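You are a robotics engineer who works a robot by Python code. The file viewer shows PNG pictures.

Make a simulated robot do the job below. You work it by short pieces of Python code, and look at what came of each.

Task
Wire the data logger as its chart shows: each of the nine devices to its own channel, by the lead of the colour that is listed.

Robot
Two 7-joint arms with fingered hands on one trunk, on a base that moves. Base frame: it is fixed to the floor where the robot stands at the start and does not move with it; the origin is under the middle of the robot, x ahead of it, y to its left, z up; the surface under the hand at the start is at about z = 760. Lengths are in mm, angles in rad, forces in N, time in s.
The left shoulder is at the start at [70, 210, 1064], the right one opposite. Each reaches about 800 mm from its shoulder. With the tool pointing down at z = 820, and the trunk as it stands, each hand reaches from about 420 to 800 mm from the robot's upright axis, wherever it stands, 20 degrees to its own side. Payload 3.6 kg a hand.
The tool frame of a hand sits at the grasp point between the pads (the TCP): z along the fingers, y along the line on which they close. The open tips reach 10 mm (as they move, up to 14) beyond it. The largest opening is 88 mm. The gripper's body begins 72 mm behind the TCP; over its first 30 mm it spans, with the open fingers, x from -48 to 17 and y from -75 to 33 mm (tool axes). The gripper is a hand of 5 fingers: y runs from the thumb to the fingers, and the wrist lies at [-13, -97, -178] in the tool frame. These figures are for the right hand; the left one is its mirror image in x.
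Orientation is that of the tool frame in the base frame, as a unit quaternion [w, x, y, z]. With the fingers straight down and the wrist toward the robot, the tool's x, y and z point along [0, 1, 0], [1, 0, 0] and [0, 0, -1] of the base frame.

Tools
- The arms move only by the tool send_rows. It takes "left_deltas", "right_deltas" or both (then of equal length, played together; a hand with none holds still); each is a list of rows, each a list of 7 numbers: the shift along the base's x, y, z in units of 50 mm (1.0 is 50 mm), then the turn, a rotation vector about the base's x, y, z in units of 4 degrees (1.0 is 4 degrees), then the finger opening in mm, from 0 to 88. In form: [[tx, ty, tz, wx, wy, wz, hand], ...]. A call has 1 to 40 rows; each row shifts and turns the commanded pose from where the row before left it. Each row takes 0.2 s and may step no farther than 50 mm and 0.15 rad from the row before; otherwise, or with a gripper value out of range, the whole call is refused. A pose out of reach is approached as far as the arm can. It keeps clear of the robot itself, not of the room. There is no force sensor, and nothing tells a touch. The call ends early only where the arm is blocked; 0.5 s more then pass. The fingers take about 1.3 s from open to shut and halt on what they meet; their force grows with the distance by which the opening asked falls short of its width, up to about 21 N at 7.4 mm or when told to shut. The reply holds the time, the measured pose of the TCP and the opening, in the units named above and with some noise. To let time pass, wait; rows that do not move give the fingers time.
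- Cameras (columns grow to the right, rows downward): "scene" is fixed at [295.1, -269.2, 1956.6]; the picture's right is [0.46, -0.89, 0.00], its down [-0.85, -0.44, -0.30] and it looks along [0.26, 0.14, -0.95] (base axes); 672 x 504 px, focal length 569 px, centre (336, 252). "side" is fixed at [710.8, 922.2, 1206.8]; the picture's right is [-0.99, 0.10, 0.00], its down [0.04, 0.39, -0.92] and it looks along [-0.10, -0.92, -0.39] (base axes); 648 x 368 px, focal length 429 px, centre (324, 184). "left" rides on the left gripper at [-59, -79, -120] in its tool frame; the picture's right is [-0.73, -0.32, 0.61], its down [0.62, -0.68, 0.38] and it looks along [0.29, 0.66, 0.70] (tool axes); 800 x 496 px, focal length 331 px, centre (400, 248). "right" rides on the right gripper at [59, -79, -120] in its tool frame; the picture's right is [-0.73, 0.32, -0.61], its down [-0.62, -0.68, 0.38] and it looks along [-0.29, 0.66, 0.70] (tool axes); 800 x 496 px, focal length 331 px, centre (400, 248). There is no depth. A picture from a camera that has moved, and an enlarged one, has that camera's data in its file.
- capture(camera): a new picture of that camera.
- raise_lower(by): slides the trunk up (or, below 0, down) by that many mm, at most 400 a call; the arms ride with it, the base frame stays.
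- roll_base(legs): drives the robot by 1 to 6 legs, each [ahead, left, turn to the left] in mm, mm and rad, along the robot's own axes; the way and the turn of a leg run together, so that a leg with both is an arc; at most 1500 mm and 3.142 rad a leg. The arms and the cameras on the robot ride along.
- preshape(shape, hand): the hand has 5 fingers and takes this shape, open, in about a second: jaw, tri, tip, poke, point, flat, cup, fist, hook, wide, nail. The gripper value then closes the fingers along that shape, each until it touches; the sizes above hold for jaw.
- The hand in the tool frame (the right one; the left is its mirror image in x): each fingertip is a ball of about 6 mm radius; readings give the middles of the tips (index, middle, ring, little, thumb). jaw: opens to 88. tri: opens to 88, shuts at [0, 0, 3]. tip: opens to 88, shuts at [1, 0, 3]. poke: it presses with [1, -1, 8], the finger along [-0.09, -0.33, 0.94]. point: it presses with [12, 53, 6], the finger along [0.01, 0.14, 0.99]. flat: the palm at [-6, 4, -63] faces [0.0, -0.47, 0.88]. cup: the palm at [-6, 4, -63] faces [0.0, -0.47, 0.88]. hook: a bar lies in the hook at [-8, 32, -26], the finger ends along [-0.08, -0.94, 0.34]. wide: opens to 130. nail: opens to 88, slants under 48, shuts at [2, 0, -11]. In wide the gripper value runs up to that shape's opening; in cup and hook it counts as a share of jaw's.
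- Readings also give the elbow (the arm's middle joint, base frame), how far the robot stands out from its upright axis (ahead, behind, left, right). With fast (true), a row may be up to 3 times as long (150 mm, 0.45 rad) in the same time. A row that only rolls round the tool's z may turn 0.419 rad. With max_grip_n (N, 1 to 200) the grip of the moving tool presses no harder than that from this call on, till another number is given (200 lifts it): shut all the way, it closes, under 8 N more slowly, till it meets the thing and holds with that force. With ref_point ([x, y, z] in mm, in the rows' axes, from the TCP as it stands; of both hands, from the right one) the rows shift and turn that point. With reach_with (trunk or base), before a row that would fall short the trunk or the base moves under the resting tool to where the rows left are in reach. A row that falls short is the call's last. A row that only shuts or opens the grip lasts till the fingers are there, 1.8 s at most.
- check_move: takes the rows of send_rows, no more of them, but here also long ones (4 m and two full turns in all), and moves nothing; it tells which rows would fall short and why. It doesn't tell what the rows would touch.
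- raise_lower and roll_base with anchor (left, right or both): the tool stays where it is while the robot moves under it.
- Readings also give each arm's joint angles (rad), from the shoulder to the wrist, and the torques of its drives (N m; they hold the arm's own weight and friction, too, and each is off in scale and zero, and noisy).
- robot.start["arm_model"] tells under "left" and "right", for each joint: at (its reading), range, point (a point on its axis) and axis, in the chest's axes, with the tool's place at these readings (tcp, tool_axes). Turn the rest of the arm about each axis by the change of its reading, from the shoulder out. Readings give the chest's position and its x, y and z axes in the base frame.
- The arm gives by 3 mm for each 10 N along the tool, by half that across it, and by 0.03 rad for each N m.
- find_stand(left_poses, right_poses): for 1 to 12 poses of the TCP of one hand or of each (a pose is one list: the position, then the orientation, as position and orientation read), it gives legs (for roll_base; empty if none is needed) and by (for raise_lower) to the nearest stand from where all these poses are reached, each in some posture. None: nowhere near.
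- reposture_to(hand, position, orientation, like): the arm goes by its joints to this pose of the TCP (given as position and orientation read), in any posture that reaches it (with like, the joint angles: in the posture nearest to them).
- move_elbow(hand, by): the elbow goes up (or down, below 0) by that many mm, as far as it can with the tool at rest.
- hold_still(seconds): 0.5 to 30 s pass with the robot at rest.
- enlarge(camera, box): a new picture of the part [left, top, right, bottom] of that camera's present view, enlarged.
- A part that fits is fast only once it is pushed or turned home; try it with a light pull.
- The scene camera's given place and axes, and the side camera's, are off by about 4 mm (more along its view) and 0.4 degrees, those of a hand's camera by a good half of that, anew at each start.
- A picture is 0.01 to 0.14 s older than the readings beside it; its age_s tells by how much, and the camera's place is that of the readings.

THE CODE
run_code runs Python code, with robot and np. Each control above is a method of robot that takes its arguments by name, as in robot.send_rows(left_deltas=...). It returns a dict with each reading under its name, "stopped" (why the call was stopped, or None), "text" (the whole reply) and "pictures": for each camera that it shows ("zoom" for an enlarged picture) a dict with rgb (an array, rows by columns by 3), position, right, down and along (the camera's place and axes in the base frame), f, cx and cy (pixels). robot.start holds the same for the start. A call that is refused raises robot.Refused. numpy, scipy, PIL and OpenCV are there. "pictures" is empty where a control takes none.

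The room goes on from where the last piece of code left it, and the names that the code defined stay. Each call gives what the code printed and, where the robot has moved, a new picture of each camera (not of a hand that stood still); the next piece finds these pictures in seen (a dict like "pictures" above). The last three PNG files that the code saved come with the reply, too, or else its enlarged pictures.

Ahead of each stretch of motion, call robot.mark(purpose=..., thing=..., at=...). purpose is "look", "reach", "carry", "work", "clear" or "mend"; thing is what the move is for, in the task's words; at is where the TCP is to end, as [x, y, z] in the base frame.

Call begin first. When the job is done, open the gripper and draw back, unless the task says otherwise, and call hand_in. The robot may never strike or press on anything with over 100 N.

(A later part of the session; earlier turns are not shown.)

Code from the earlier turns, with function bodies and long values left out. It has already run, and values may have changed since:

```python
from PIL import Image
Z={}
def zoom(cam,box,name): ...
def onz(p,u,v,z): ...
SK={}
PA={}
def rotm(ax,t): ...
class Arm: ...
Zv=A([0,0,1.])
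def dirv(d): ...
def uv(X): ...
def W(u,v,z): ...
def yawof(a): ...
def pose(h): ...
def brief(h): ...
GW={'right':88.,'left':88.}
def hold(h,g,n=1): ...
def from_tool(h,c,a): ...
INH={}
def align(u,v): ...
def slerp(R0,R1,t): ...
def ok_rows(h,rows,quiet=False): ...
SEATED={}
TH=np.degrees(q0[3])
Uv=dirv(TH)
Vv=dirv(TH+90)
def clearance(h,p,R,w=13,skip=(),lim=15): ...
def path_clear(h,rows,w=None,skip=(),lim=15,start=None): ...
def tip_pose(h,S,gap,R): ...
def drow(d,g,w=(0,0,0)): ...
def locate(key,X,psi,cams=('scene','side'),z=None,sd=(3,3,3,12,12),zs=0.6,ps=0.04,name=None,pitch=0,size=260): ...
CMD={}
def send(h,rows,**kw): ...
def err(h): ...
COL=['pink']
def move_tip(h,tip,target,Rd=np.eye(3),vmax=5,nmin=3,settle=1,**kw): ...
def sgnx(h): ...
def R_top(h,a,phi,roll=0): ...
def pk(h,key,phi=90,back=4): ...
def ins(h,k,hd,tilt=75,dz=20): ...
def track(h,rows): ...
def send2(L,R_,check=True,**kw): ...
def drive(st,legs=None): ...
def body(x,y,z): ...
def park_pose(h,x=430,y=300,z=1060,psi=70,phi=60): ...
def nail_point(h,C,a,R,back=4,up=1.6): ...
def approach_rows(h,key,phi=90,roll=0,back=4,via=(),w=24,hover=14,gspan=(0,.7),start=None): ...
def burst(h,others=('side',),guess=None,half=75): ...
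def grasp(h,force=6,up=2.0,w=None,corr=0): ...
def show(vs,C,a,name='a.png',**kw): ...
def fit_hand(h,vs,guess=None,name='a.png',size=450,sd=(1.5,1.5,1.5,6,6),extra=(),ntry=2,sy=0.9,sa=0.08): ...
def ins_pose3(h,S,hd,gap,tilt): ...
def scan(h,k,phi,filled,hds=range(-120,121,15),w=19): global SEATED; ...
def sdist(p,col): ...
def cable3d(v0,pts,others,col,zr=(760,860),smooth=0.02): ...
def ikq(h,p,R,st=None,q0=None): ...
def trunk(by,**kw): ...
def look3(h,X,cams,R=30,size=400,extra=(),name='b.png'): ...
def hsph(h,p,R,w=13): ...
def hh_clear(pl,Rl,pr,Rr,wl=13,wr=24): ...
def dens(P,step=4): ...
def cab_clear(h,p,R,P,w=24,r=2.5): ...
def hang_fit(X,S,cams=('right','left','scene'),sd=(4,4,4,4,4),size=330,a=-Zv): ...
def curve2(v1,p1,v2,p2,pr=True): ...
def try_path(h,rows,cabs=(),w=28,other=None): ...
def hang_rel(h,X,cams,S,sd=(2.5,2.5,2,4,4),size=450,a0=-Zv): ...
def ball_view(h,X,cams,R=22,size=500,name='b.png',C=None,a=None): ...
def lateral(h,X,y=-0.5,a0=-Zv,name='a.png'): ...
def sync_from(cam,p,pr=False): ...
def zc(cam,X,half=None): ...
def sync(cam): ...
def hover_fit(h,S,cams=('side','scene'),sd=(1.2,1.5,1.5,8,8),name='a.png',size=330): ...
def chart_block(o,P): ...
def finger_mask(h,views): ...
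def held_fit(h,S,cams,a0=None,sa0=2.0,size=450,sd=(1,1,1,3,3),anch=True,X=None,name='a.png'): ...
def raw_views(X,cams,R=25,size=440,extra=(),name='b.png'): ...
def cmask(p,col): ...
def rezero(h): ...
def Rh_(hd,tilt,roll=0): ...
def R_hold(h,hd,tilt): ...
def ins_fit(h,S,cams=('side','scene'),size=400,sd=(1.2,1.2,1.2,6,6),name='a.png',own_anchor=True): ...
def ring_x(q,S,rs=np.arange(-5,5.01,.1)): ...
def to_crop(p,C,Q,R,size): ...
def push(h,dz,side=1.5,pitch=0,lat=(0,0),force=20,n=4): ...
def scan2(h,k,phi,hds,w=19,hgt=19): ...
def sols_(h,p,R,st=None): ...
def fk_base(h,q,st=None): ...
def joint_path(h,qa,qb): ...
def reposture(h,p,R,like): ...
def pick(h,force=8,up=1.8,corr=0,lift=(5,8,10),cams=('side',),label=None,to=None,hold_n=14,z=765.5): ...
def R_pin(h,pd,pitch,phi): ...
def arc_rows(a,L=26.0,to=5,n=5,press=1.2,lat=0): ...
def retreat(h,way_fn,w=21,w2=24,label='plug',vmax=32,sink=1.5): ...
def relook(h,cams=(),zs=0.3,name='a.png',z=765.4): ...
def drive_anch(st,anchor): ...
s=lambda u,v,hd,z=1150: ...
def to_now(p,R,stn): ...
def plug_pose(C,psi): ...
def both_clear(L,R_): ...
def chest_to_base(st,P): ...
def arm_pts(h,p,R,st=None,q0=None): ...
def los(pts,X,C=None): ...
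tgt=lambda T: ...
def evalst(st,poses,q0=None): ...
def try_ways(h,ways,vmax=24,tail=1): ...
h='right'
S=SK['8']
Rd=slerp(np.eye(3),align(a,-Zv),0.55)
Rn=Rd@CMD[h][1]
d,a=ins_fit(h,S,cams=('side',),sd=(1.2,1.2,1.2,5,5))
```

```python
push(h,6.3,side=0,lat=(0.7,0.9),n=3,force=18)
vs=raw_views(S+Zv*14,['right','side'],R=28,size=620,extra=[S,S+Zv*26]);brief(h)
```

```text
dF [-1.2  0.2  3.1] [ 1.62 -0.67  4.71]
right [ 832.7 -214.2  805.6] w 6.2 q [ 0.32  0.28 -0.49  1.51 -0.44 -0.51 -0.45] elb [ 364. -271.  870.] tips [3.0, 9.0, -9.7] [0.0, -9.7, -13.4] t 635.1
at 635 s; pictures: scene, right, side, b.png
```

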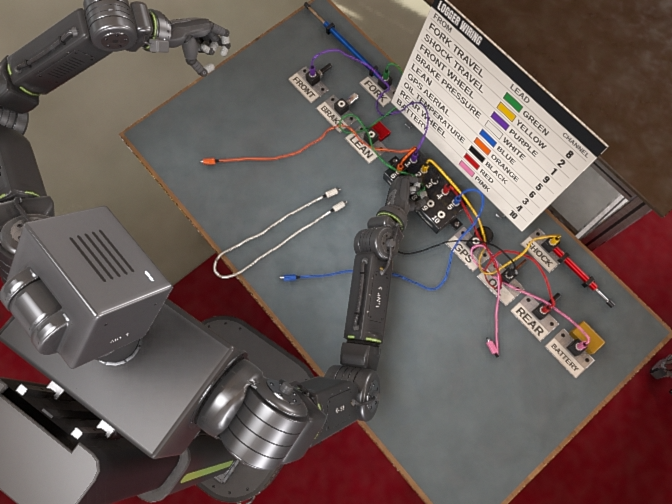

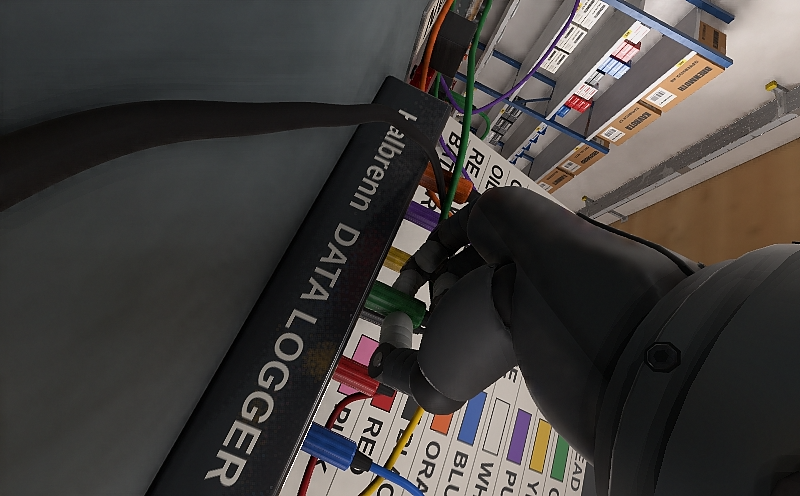

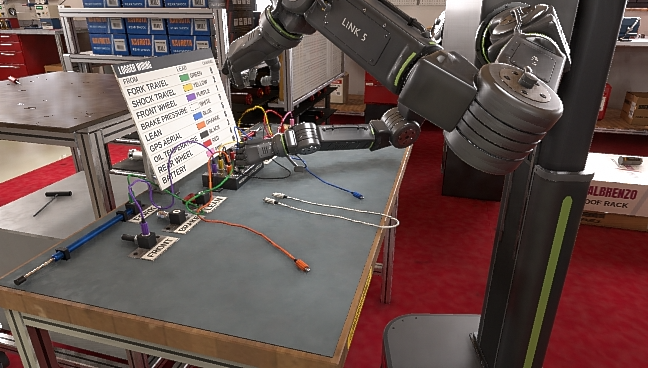

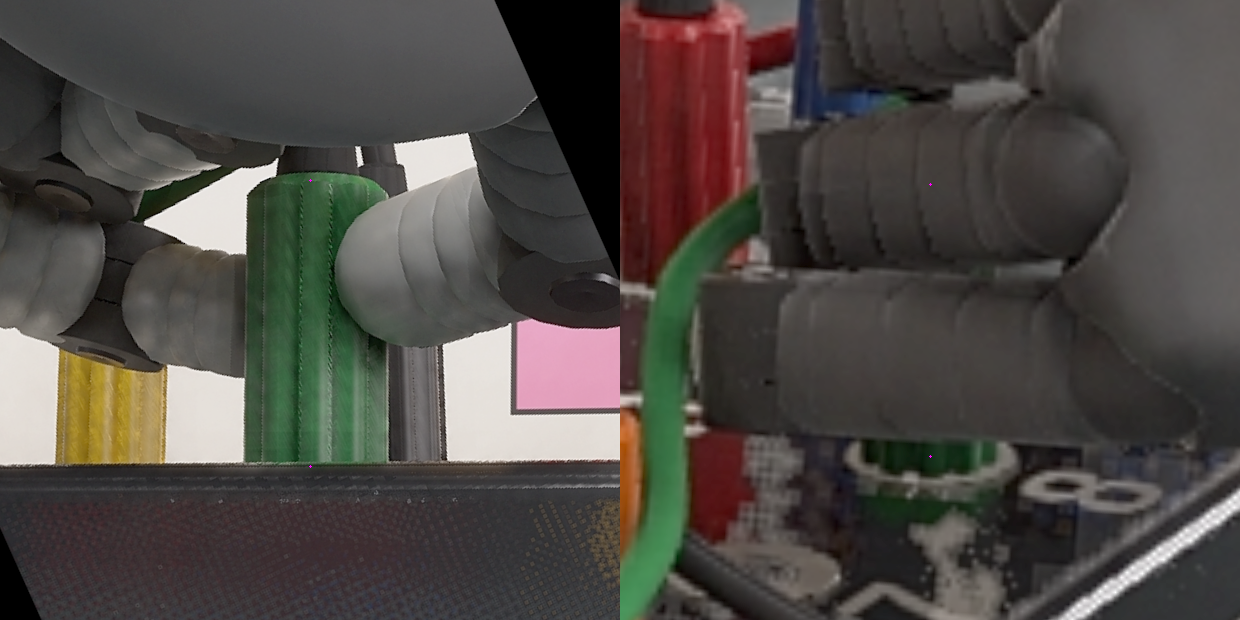

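```python
SEATED['8']='green'
h='right';pp,Rp=park_pose('right',440,400,1040,100,60)
ok=retreat(h,lambda pm,R0,f:[(pm-f*20+Zv*3-Vv*2,R0),(pm-f*45+Zv*25-Vv*10,R0),(pm-f*80+Zv*110-Vv*70,slerp(R0,Rp,.4)),(pp,Rp)],w=19,w2=24,label='green plug in channel 8')
zoom('scene',[290,90,520,260],'z1');Image.fromarray(Z['z1']['rgb']).save('a.png')
zoom('left',[420,200,800,420],'z2');Image.fromarray(Z['z2']['rgb']).save('b.png')
zoom('side',[150,130,290,230],'z3');Image.fromarray(Z['z3']['rgb']).save('c.png')
```

```text
21 {'table': (12.8, 27, 0), 'logger': (7.1, 17, 0), 'plug6': (12.1, 2, 0), 'plug8': (5.6, 0, 0)}
right [ 604.4 -416.8 1040. ] w 24.1 q [-0.16  1.36  0.49  1.77  1.89 -1.28  0.12] elb [ 238. -487. 1092.] tips [2.1, 17.7, -9.7] [2.1, -19.2, -12.0] t 641.2
at 641 s; pictures: scene, right, side, b.png, z3.png, c.png
```

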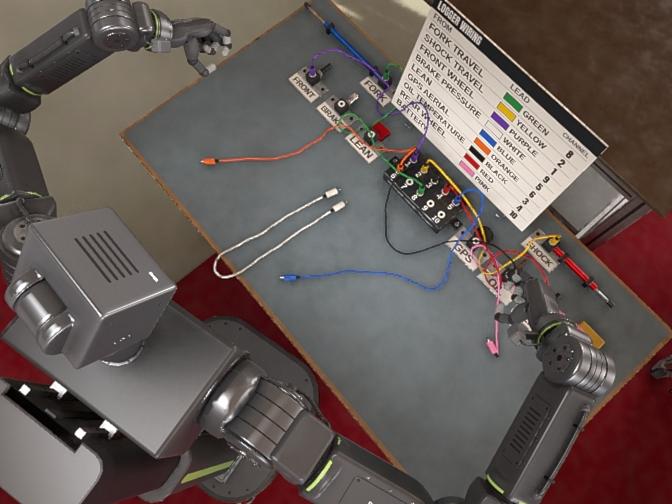

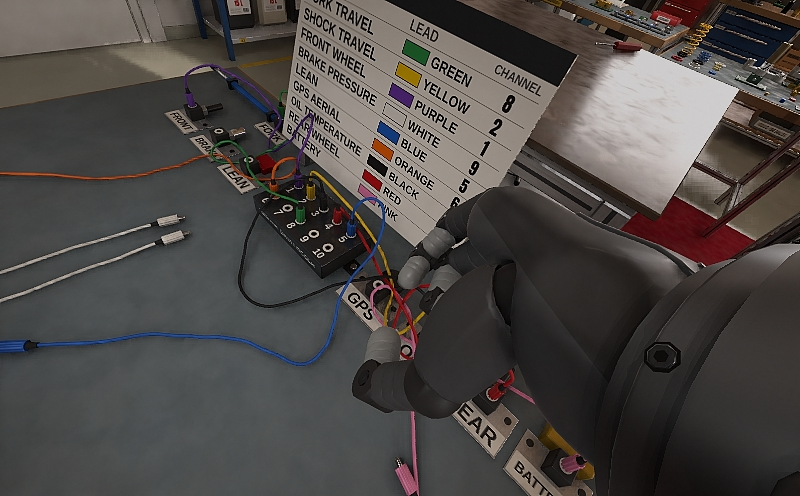

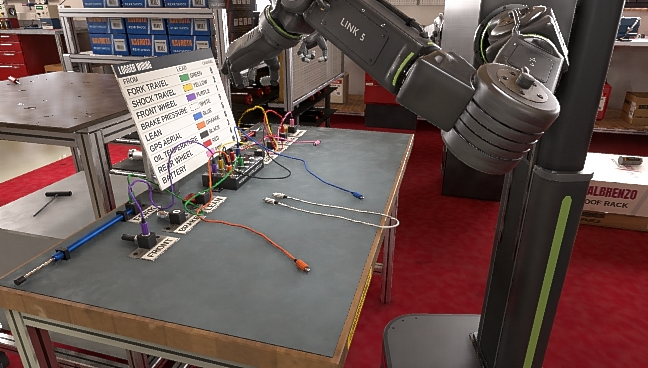

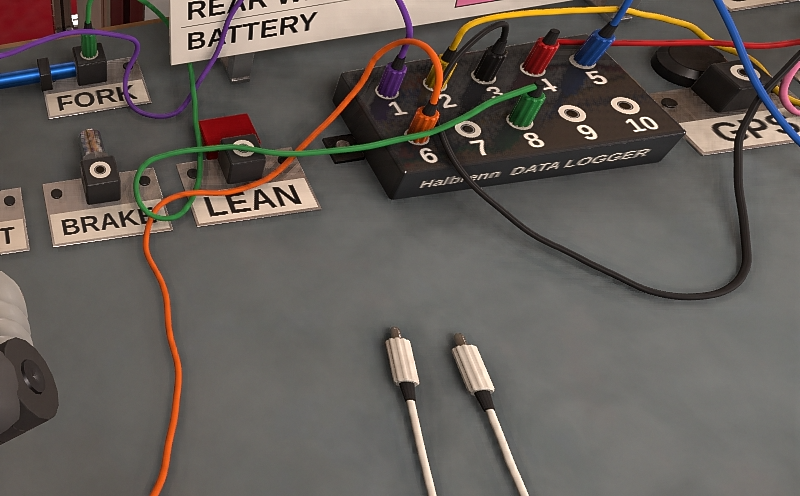

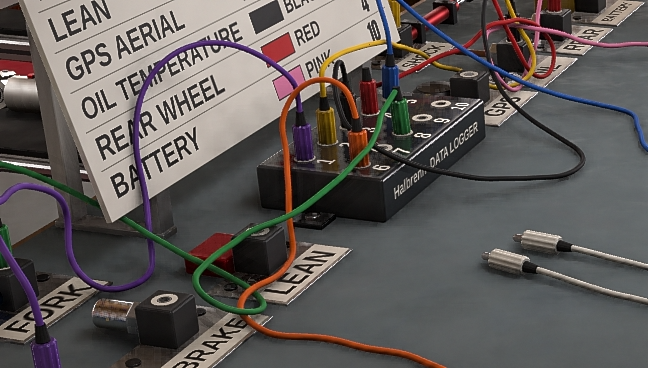

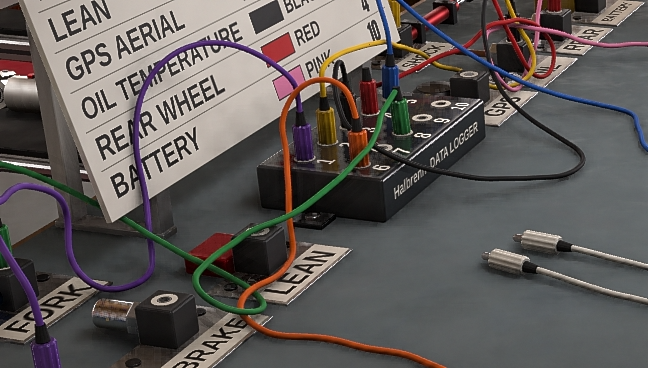

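```python
COL[0]='white';vl=Z['z2'];ims=[]
for i,(c,t) in enumerate([((402,360),(393,328)),((474,368),(457,335))]):
    X=onz(vl,*c,765.4);Xt=onz(vl,*t,765.4);ims.append(locate(('white',i),X,yawof(Xt-X),cams=('scene','side','left'),sd=(2,2,2,6,6)))
Image.fromarray(np.vstack(ims)).save('a.png')
def plug_clear(h,p,R,C,a,w):
    b=hsph(h,p,R,w);P=np.linspace(C-a*13,C+a*13,14);d=np.linalg.norm(b[:,None,:3]-P[None],axis=2)-b[:,None,3]-6.45;return round(d.min(),1),int(np.unravel_index(d.argmin(),d.shape)[0])
for i in (0,1):
    C,a=PA[('white',i)];R=R_top('left',a,65);G=nail_point('left',C,a,R,6,1.1)
    print(i,[plug_clear('left',G,R,*PA[('white',1-i)],w) for w in (13,20,24)])
P1=pk('left',('white',1),65,6);P2=ins('left','9',38,67);P3=pk('left',('white',0),65,6);P4=ins('left','BRAKE',60,67)
for c in [(190,-150,42),(190,-100,40),(180,-50,45),(180,0,50),(190,-200,35),(180,50,45),(170,-100,55)]: print(c,*evalst(s(*c,1150),[P1,P2,P4]),sep='\n    ')
```

```text
('white', 0) uv [702.3 249.8 765.2] psi(table) -14.2 pitch 0.1 score 3.39 317 0.05
('white', 1) uv [693.1 214.3 765.2] psi(table) -7.5 pitch 0.1 score 3.39 316 0.05
0 [(np.float64(-1.3), 18), (np.float64(-3.7), 18), (np.float64(-5.0), 18)]
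1 [(np.float64(1.1), 29), (np.float64(-1.2), 1), (np.float64(-2.7), 1)]
(190, -150, 42)
    ([0.63, -0.22, -0.7, 1.01, -0.38, -1.18, 1.67], 0.04)
    ([0.93, -0.37, -0.98, 0.39, -1.05, -0.03, 0.3], 74.62)
    ([1.23, -0.2, -2.05, 0.22, -0.73, -0.11, 1.33], 106.4)
(190, -100, 40)
    ([0.54, -0.26, -0.69, 1.1, -0.48, -1.26, 1.7], 0.04)
    ([0.81, -0.37, -0.78, 0.49, -0.78, -0.12, -0.23], 94.36)
    ([1.19, -0.22, -1.9, 0.2, -0.78, -0.12, 1.23], 81.57)
(180, -50, 45)
    ([0.82, -0.31, -1.28, 0.9, -0.05, -1.31, 2.08], 0.04)
    ([1.13, -0.37, -2.41, 0.57, -0.0, -0.44, 0.69], 205.03)
    ([1.13, -0.36, -1.49, 0.2, -0.72, -0.12, 0.71], 93.44)
(180, 0, 50)
    ([0.96, -0.37, -1.74, 0.81, 0.31, -1.38, 2.31], 103.12)
    ([0.5, -0.37, -0.75, 0.57, -0.81, -0.48, -0.61], 274.57)
    ([1.09, -0.37, -1.5, 0.32, -0.56, -0.18, 0.51], 113.15)
(190, -200, 35)
    ([0.61, -0.03, -0.59, 1.13, -0.3, -1.18, 1.61], 0.02)
    ([0.98, -0.31, -1.04, 0.36, -0.0, -0.02, -0.59], 0.14)
    ([1.15, -0.03, -1.16, 0.2, 0.23, 0.04, -0.48], 101.65)
(180, 50, 45)
    ([0.98, -0.37, -1.77, 0.87, 0.31, -1.38, 2.42], 59.35)
    ([0.65, -0.37, -0.94, 0.64, -0.88, -0.7, -0.28], 324.43)
    ([1.07, -0.37, -1.49, 0.33, -0.53, -0.26, 0.48], 87.39)
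(170, -100, 55)
    ([1.01, -0.37, -1.6, 0.71, 0.28, -1.11, 2.14], 116.36)
    ([1.02, -0.37, -1.8, 0.63, 2.68, 0.22, -2.61], 178.07)
    ([1.1, -0.37, -1.32, 0.27, 2.46, 0.05, -2.71], 159.41)
at 641 s; pictures: a.png
```

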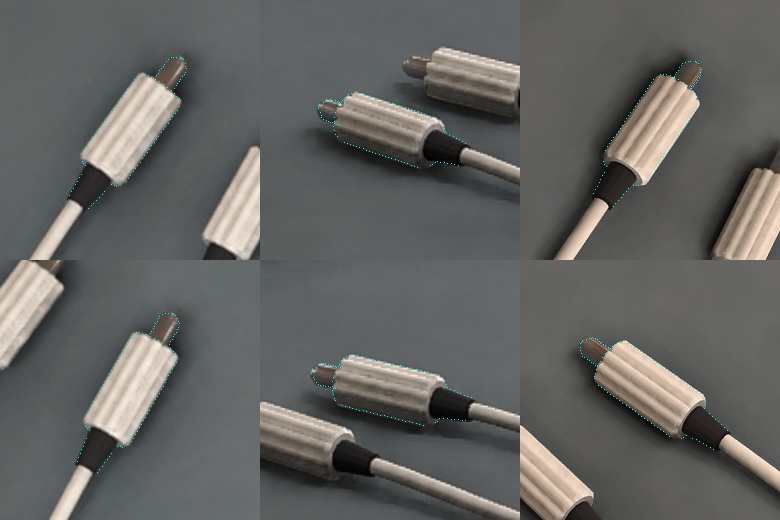

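```python
def plug_clear(h,p,R,C,a,w):
    b=hsph(h,p,R,w);Q=b[:,:3]-C;t=Q@a;r=np.linalg.norm(Q-t[:,None]*a,axis=1)
    d1=np.hypot(np.maximum(r-6.45,0),np.maximum(abs(t)-13,0));d2=np.hypot(np.maximum(r-3.6,0),np.maximum(abs(t+18)-5,0));d3=np.hypot(np.maximum(r-2.2,0),np.maximum(abs(t+50)-30,0))
    d=np.minimum(np.minimum(d1,d2),d3)-b[:,3];return round(float(d.min()),1),int(d.argmin())
for back in (6,7):
    C,a=PA[('white',1)];R=R_top('left',a,65);G=nail_point('left',C,a,R,back,1.1)
    print(back,[plug_clear('left',G,R,*PA[('white',0)],w) for w in (13,20,22,24)])
for c in [(190,-150,25),(190,-200,25),(190,-100,20),(190,-200,18),(190,-120,12),(190,-50,10)]: print(c,*evalst(s(*c,1150),[P1,P2]),sep='\n    ')
```

```text
6 [(1.1, 29), (-1.2, 1), (-2.0, 1), (-2.7, 1)]
7 [(1.3, 29), (-1.1, 1), (-1.9, 1), (-2.6, 1)]
(190, -150, 25)
    ([0.37, -0.11, -0.27, 1.41, -0.54, -1.25, 1.47], 0.02)
    ([0.85, -0.0, -1.11, 0.91, -0.29, -0.38, -0.2], 0.01)
(190, -200, 25)
    ([0.42, -0.04, -0.22, 1.36, -0.45, -1.2, 1.42], 0.02)
    ([0.87, 0.07, -1.08, 0.89, -0.17, -0.29, -0.31], 0.01)
(190, -100, 20)
    ([0.27, -0.17, -0.23, 1.52, -0.65, -1.3, 1.48], 0.03)
    ([0.84, 0.05, -1.18, 1.03, -0.37, -0.53, -0.05], 0.01)
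(190, -200, 18)
    ([0.33, 0.03, -0.09, 1.49, -0.44, -1.24, 1.39], 0.02)
    ([0.8, 0.26, -1.02, 1.1, -0.19, -0.38, -0.28], 0.0)
(190, -120, 12)
    ([0.2, -0.1, -0.05, 1.66, -0.61, -1.3, 1.42], 0.04)
    ([0.79, 0.3, -1.13, 1.24, -0.34, -0.61, -0.03], 0.0)
(190, -50, 10)
    ([0.15, -0.25, -0.09, 1.69, -0.79, -1.31, 1.46], 0.03)
    ([0.74, 0.17, -1.09, 1.22, -0.42, -0.71, -0.05], 0.0)
at 641 s; pictures: none, as the robot has not moved
```

```python
h='left';key=('white',1);C,a=PA[key]
for roll in (0,4,6):
    R=R_top(h,a,65,roll);G=nail_point(h,C,a,R,6,1.5);print(roll,plug_clear(h,G,R,*PA[('white',0)],21),clearance(h,G,R,21))
robot.mark(purpose='reach',thing='white plug',at=P1[1].tolist())
drive(s(188,-170,20));rezero(h)
rows=approach_rows(h,key,65,4,back=6,w=21,hover=16)
print(both_clear(rows,[]),uv(pose('right')[0]))
if ok_rows(h,rows):
    send(h,rows+hold(h,21,1));GW[h]=21;brief(h);print(err(h))
    relook(h,cams=('side',))
```

```text
0 (-1.4, 1) {'table': (0.9, 0)}
4 (0.1, 1) {'table': (0.0, 17)}
6 (0.9, 1) {'table': (-0.5, 17)}
stand [ 188.3 -172.8] 20.1 1146.8 [array([-0.12, -1.02,  1.  ]), array([ 0.99, -1.68, -1.  ])]
sync left [-0.38 -0.45  1.44] [-0.01 -0.3   0.04]
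12 rows; path {} at grasp {'table': (0.1, 17)}
490.6 [ 742.8 -400.1 1039. ]
left [721.2 -52.8 770.5] w 22.7 q [ 1.19  0.58 -1.76  1.54  0.39 -1.39  2.54] elb [ 443.  116. 1036.] tips [-2.2, 17.2, -10.3] [-2.2, -18.3, -11.3] t 647.4
(array([-0.3 ,  2.89, -1.38]), array([ 1.31, -0.55,  0.47]))
relook shift [-0.1 -0.8 -0.8] dpsi -0.2 score 1.64
at 647 s; pictures: scene, right, left, side, a.png
```

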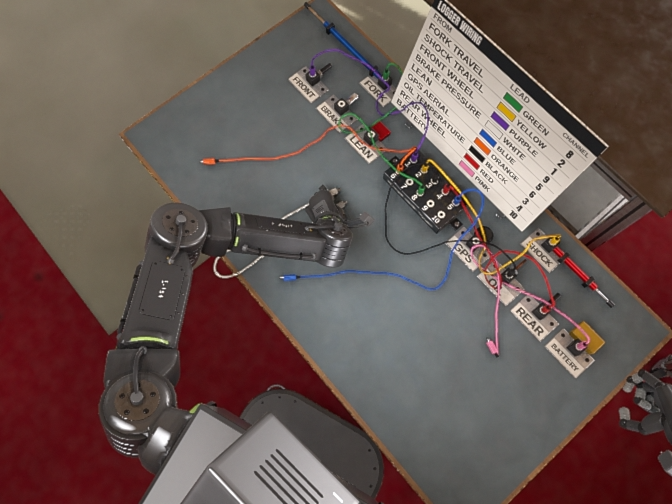

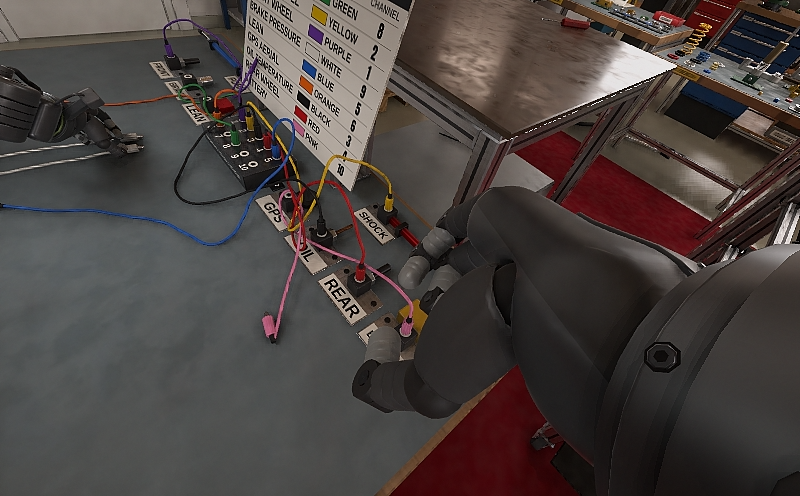

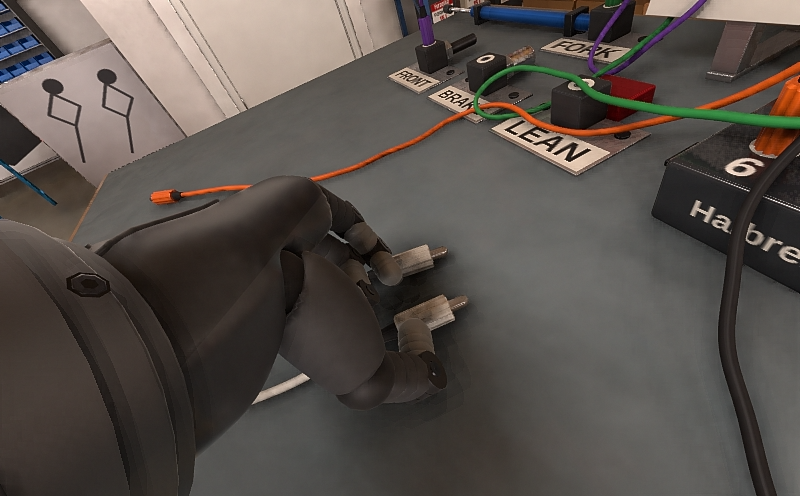

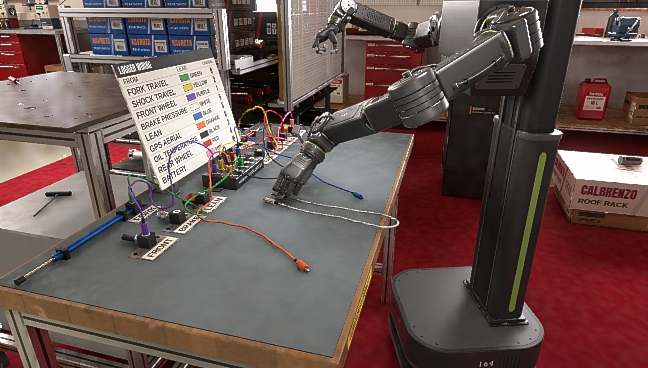

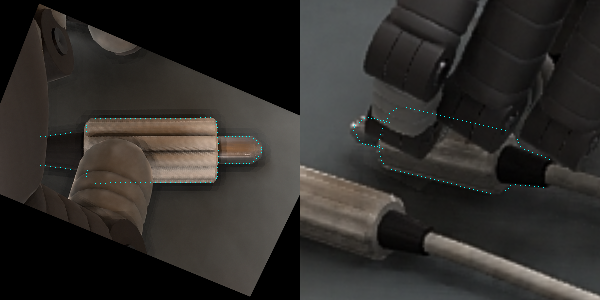

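```python
pick(h,label='white plug to channel 9',to='9',up=1.5,cams=('side','right'))
```

```text
sync left [0. 0. 0.] [ 0. -0. -0.]
closed err [ 1.03  1.96 -1.26] z [766.6 766.8] dF [ 3.3  1.4 -2.2]
left [722.2 -54.4 754.8] w 8.9 q [ 1.16  0.56 -1.77  1.49  0.37 -1.36  2.55] elb [ 442.  106. 1029.] tips [-2.9, 7.7, -10.9] [-2.4, -11.9, -13.4] t 650.2
c [-5.81 -2.22 -6.76] phi 64.1 ay -1.2 along 4.95 out 2.38 score 1.23
at 652 s; pictures: scene, left, side, a.png
```

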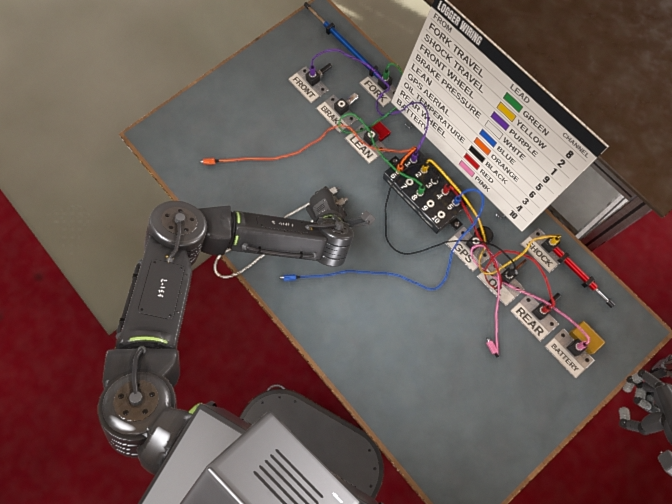

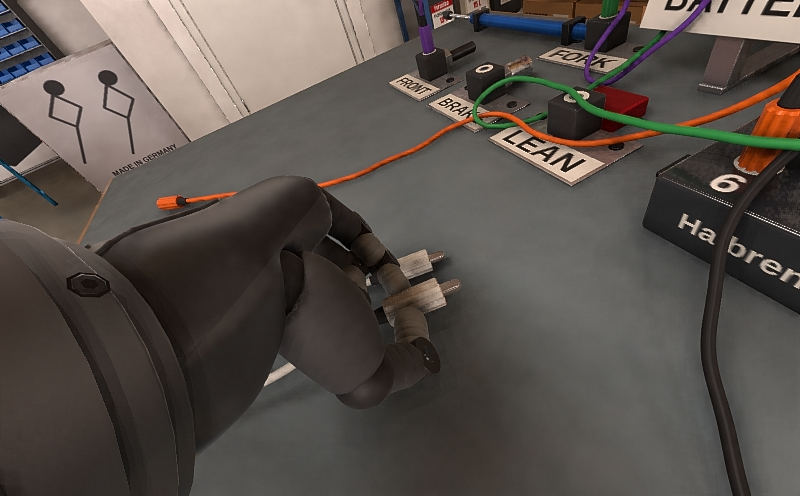

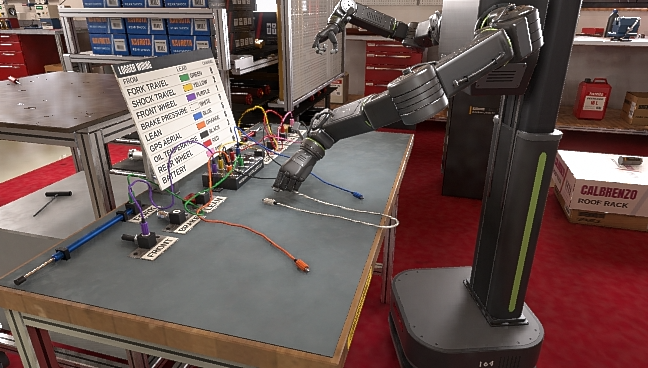

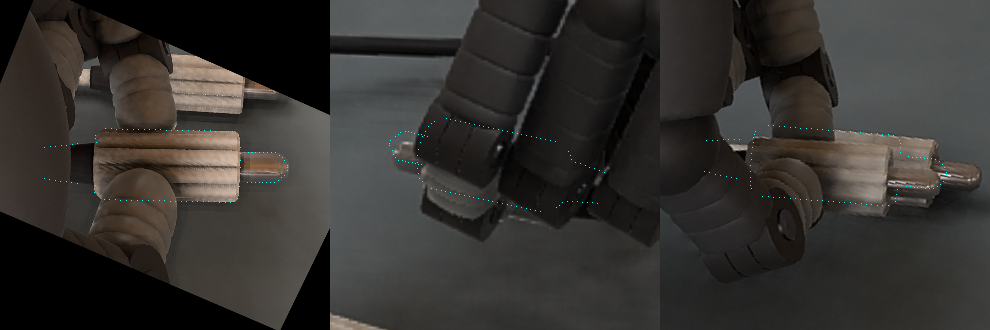

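```python
S=SK['9'];hd=40;COL[0]='white';Ri=R_hold(h,hd,65);p0,R0=CMD[h]
Y=lambda t:rotm(Zv,np.radians(-(172-hd)*t))@R0
pe=tip_pose(h,S-Uv*22-Vv*12,14,Ri)
ways=[[(W(690,205,830),Y(.2)),(W(690,180,880),Y(.6)),(W(715,140,895),slerp(Y(.92),Ri,.2)),(W(770,90,880),slerp(Y(1),Ri,.8)),(pe,Ri)]]
rows=try_ways(h,ways)
if rows:
    print(len(rows),path_clear(h,rows),both_clear(rows,[]))
    send(h,rows);brief(h);print(err(h))
    held_fit(h,S,('side',),sd=(1.5,1.5,1.5,8,8))
    raw_views(S+Zv*18,['left','side','right'],R=55,size=520,extra=[S])
```

```text
32 {} 410.5
left [ 799.1 -240.1  832.8] w 5.0 q [ 1.19  0.31 -1.73  1.28 -0.2  -0.62  0.45] elb [ 467.   37. 1026.] tips [-4.3, 7.1, -10.6] [-3.4, -12.3, -12.2] t 658.4
(array([2.18, 1.22, 1.1 ]), array([-0.47,  0.06, -1.24]))
  ring side [ 0.  0. -0.] 1.05;
c [-6.63 -1.68 -4.51] phi 77.2 ay 2.6 along 4.28 out 6.1 score 1.74
tip-socket [-22.91 -13.99  12.22] tilt [ -7.8 -11.3]
at 659 s; pictures: scene, left, side, a.png, b.png
```

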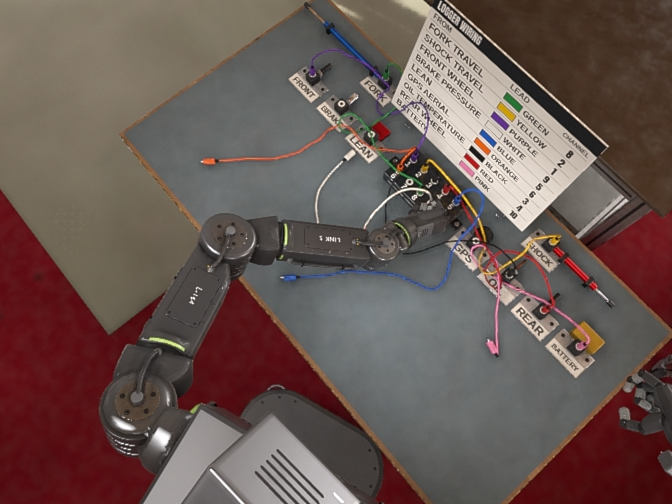

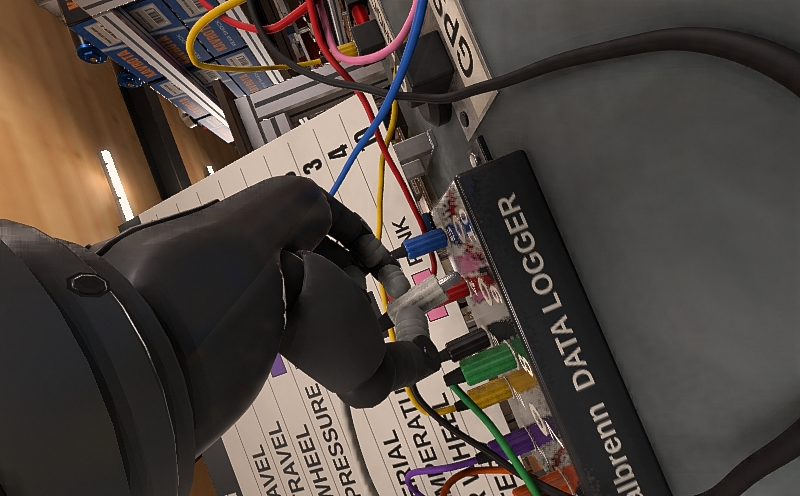

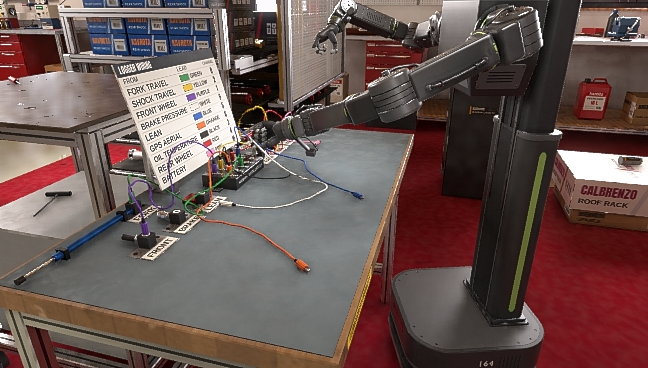

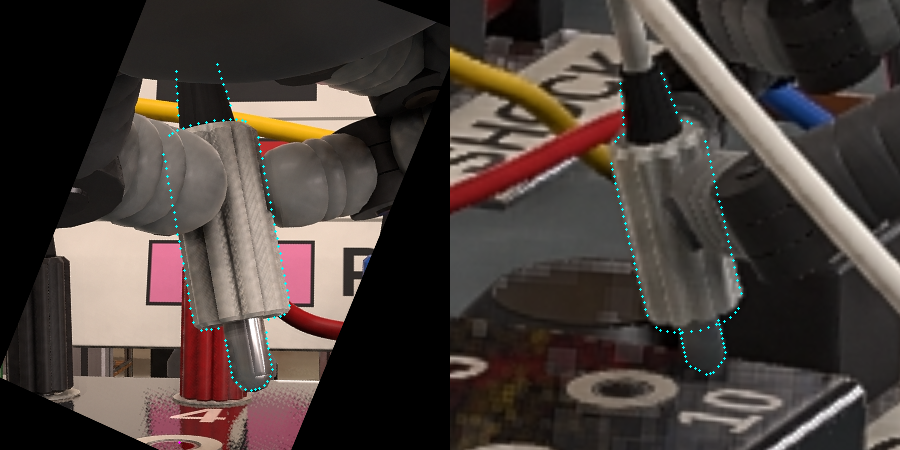

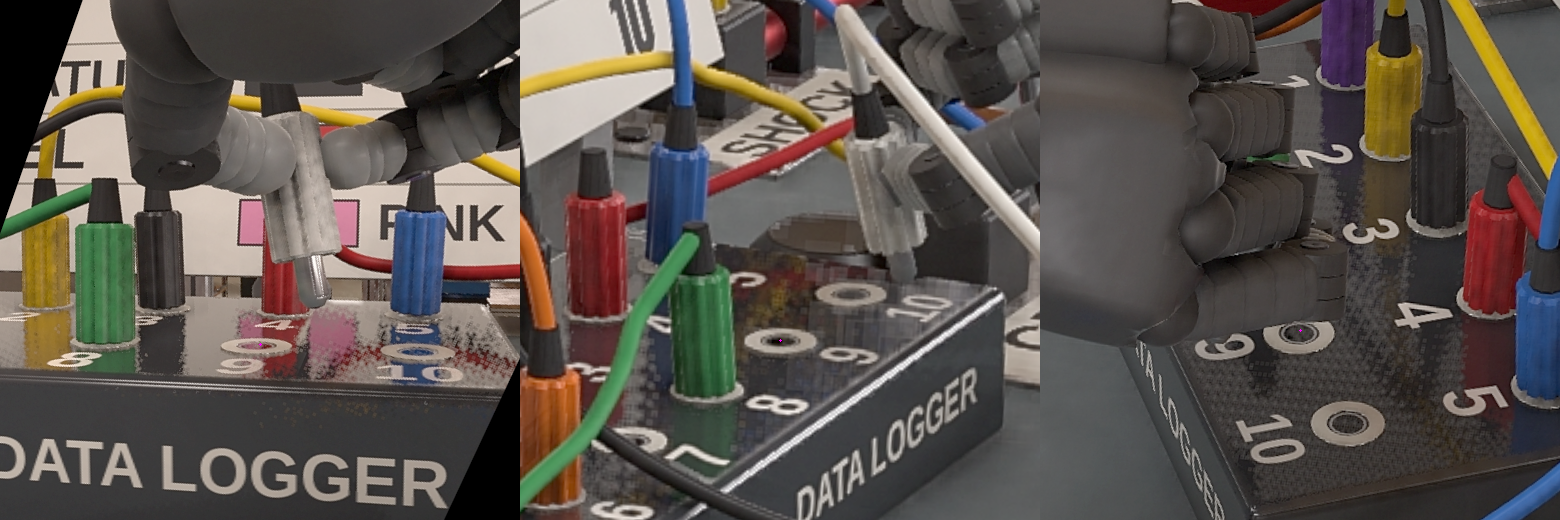

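```python
C,a=from_tool(h,*INH[h]);f=dirv(TH+hd);l=np.cross(Zv,f)
Rd=rotm(f,np.radians(3.0))@rotm(l,np.radians(-8));Rn=Rd@CMD[h][1]
print(uv(Rd@a*57.3),clearance(h,tip_pose(h,S,-11,Rn),Rn,lim=25))
move_tip(h,S+Uv*-22.9+Vv*-14+Zv*12.2,S+Zv*4-Uv*0.8-Vv*0.5,Rd,vmax=7,nmin=4,settle=1);brief(h);print(err(h))
d,a=ins_fit(h,S,cams=('side',),sd=(1.5,1.5,1.5,6,6))
raw_views(S+Zv*14,['left','side'],R=28,size=620,extra=[S])
```

```text
[ -3.7  -3.9 -57. ] {'table': (17.9, 27), 'logger': (10.3, 0), 'plug5': (21.1, 29), 'plug8': (16.2, 30)}
left [ 820.8 -238.1  824.6] w 5.6 q [ 1.14  0.24 -1.72  1.12 -0.39 -0.6   0.48] elb [ 462.    9. 1012.] tips [-4.3, 7.1, -10.6] [-3.4, -12.3, -12.2] t 660.3
(array([ 1.37,  1.35, -0.27]), array([-0.44,  0.  , -1.34]))
own ring [-0.2  0.8 -0.6] 0.51;  ring side [-0.1 -0.1  0. ] 0.78;
c [-6.63 -1.6  -4.46] phi 76.6 ay 2.7 along 4.35 out 6.1 score 1.79
tip-socket [-0.68 -1.3   3.95] tilt [-3.  -3.7]
at 660 s; pictures: scene, left, side, a.png, b.png
```

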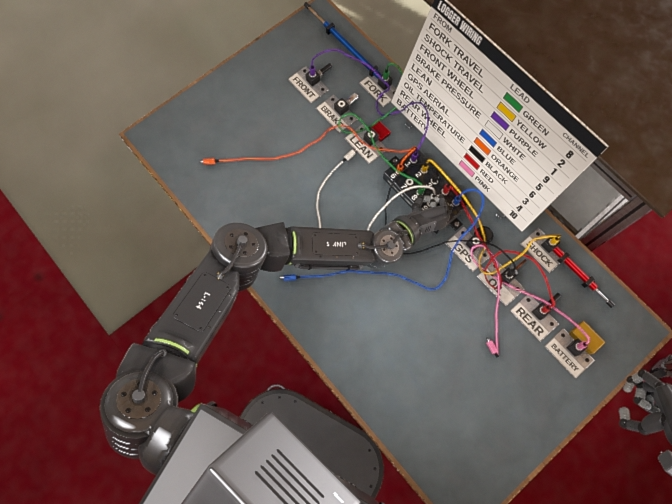

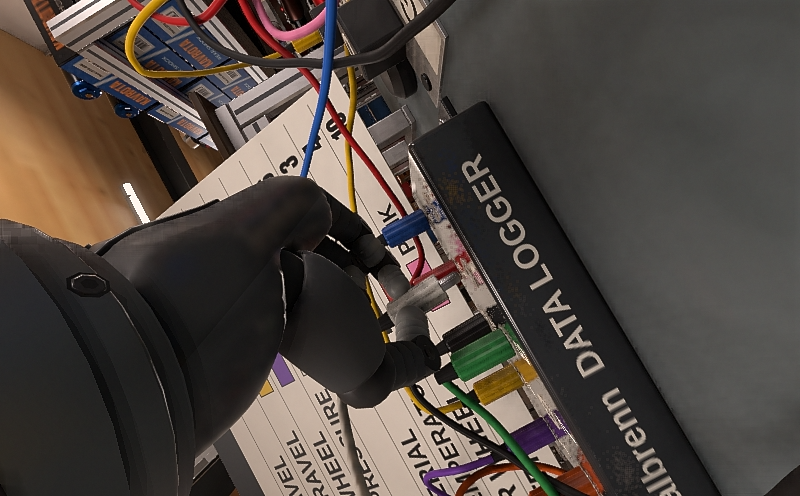

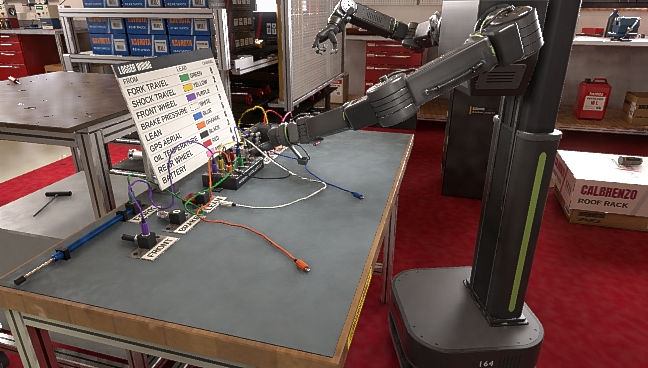

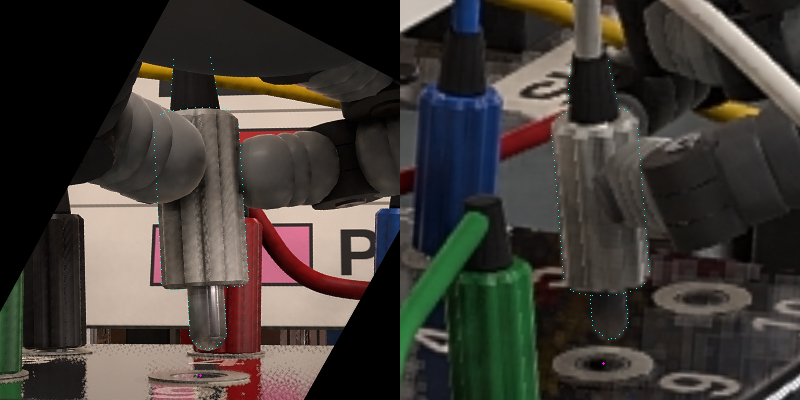

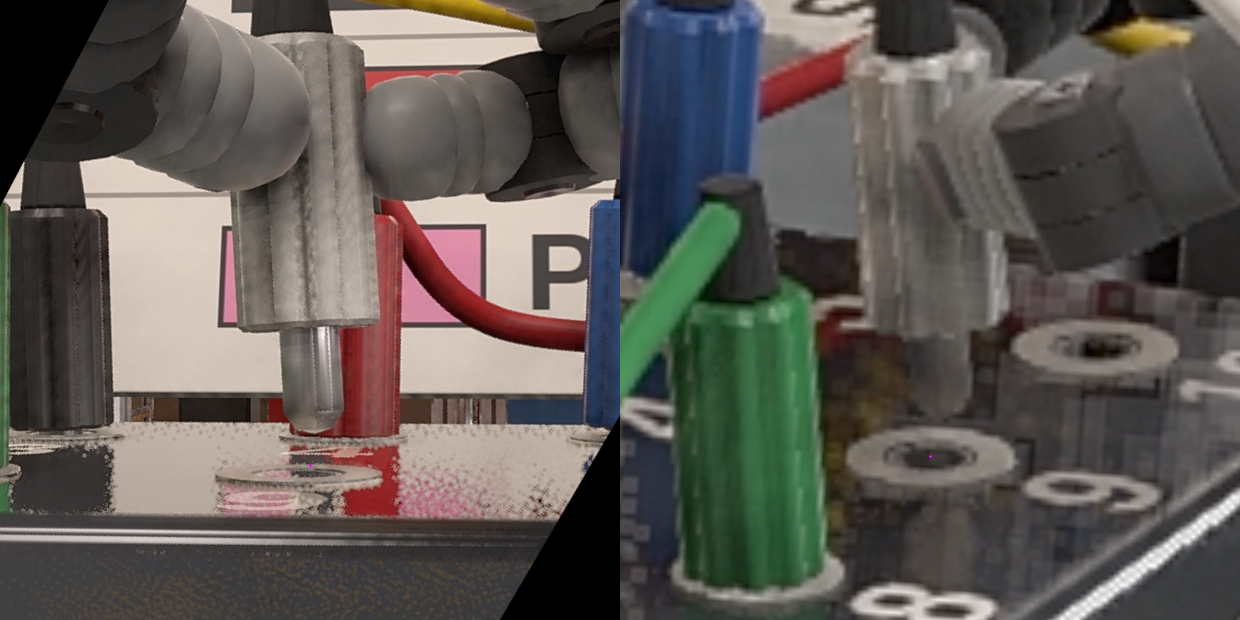

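```python
import inspect
robot.mark(purpose='work',thing='white plug into channel 9',at=(pose(h)[0]-Zv*18).tolist())
dl=Uv*0.7+Vv*1.3
send(h,[drow(dl*0.6-Zv*1.2,0),drow(dl*0.4-Zv*1.8,0),drow(-Zv*2,0),drow(-Zv*2,0)]+hold(h,0,2))
brief(h)
d,a=ins_fit(h,S,cams=('side',))
_=raw_views(S+Zv*14,['left','side'],R=28,size=620)
```

```text
left [ 822.5 -238.2  819.7] w 5.6 q [ 1.13  0.23 -1.71  1.08 -0.42 -0.58  0.5 ] elb [ 465.   10. 1006.] tips [-4.3, 8.3, -9.9] [-2.4, -10.7, -11.9] t 662.1
own ring [0.  0.1 0.4] 0.38;  ring side [-0.1 -0.1  0.1] 0.46;
c [-6.69 -1.56 -5.25] phi 75.8 ay -1.4 along 4.64 out 4.65 score 1.84
tip-socket [-0.23  0.22 -2.24] tilt [-4.9  0.1]
at 663 s; pictures: scene, left, side, a.png, b.png
```

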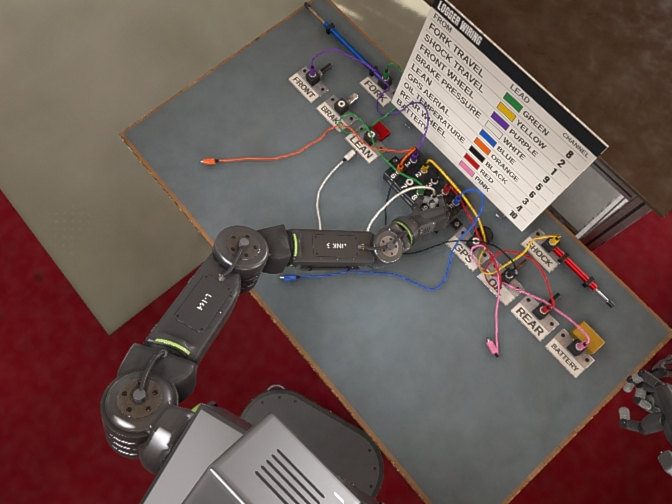

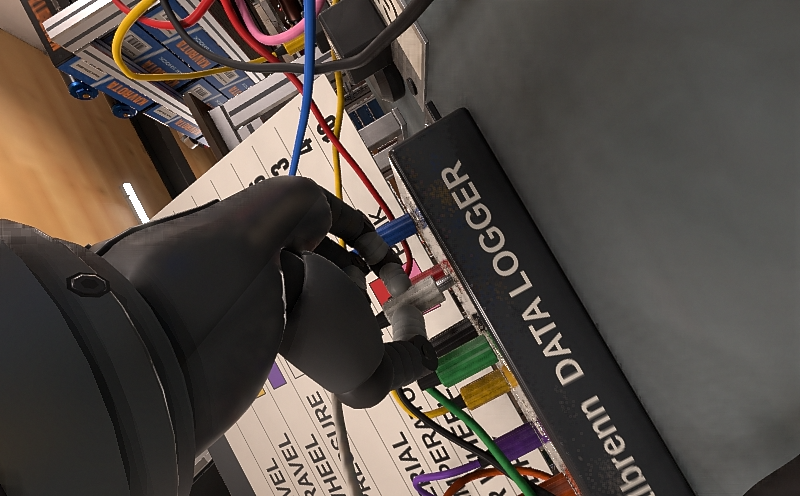

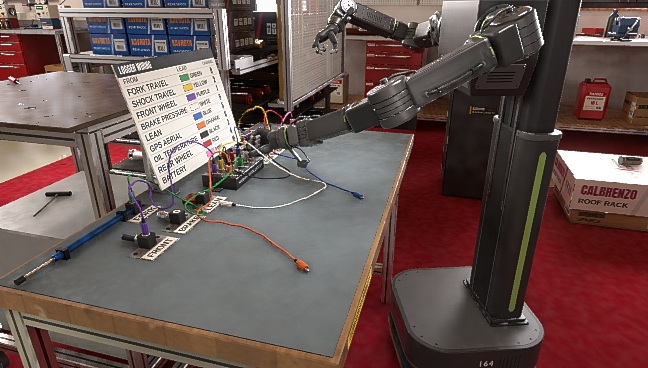

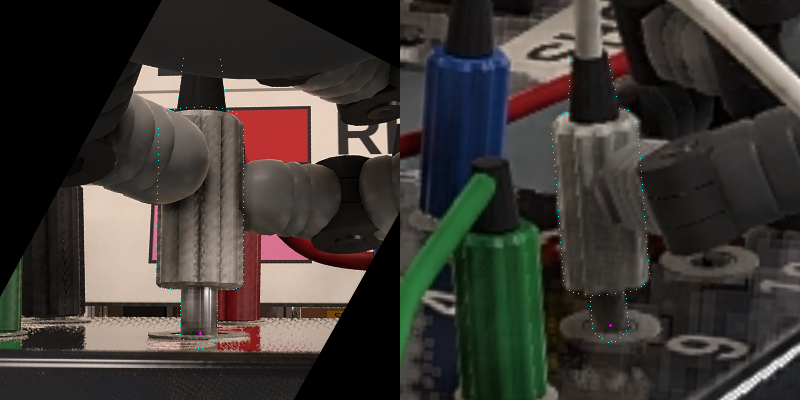

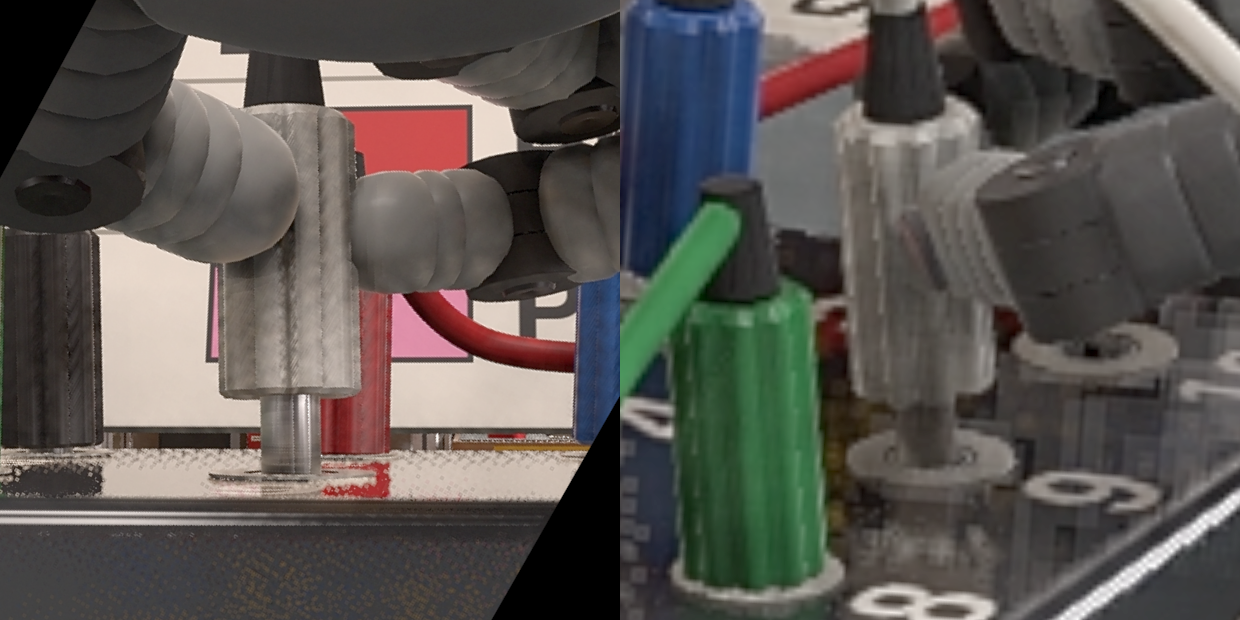

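```python
push(h,6,side=0,lat=(-1.0,0),n=4,force=14)
brief(h)
d,a=ins_fit(h,S,cams=('side',))
_=raw_views(S+Zv*14,['left','side'],R=28,size=620)
```

```text
dF [-1.3  1.3  1.7] [1.57 1.43 2.23]
left [ 821.2 -236.7  814.1] w 5.2 q [ 1.11  0.23 -1.7   1.07 -0.44 -0.58  0.51] elb [ 460.    9. 1002.] tips [-2.9, 8.0, -10.6] [-3.5, -11.9, -11.2] t 664.1
own ring [-0.   0.5  1.2] 0.29;  ring side [-0. -0.  0.] 0.51;
c [-4.24 -2.18 -6.25] phi 76.6 ay 3.1 along 2.08 out 4.28 score 1.48
tip-socket [-1.71  2.27 -3.17] tilt [-2.6 -4. ]
at 664 s; pictures: scene, left, side, a.png, b.png
```

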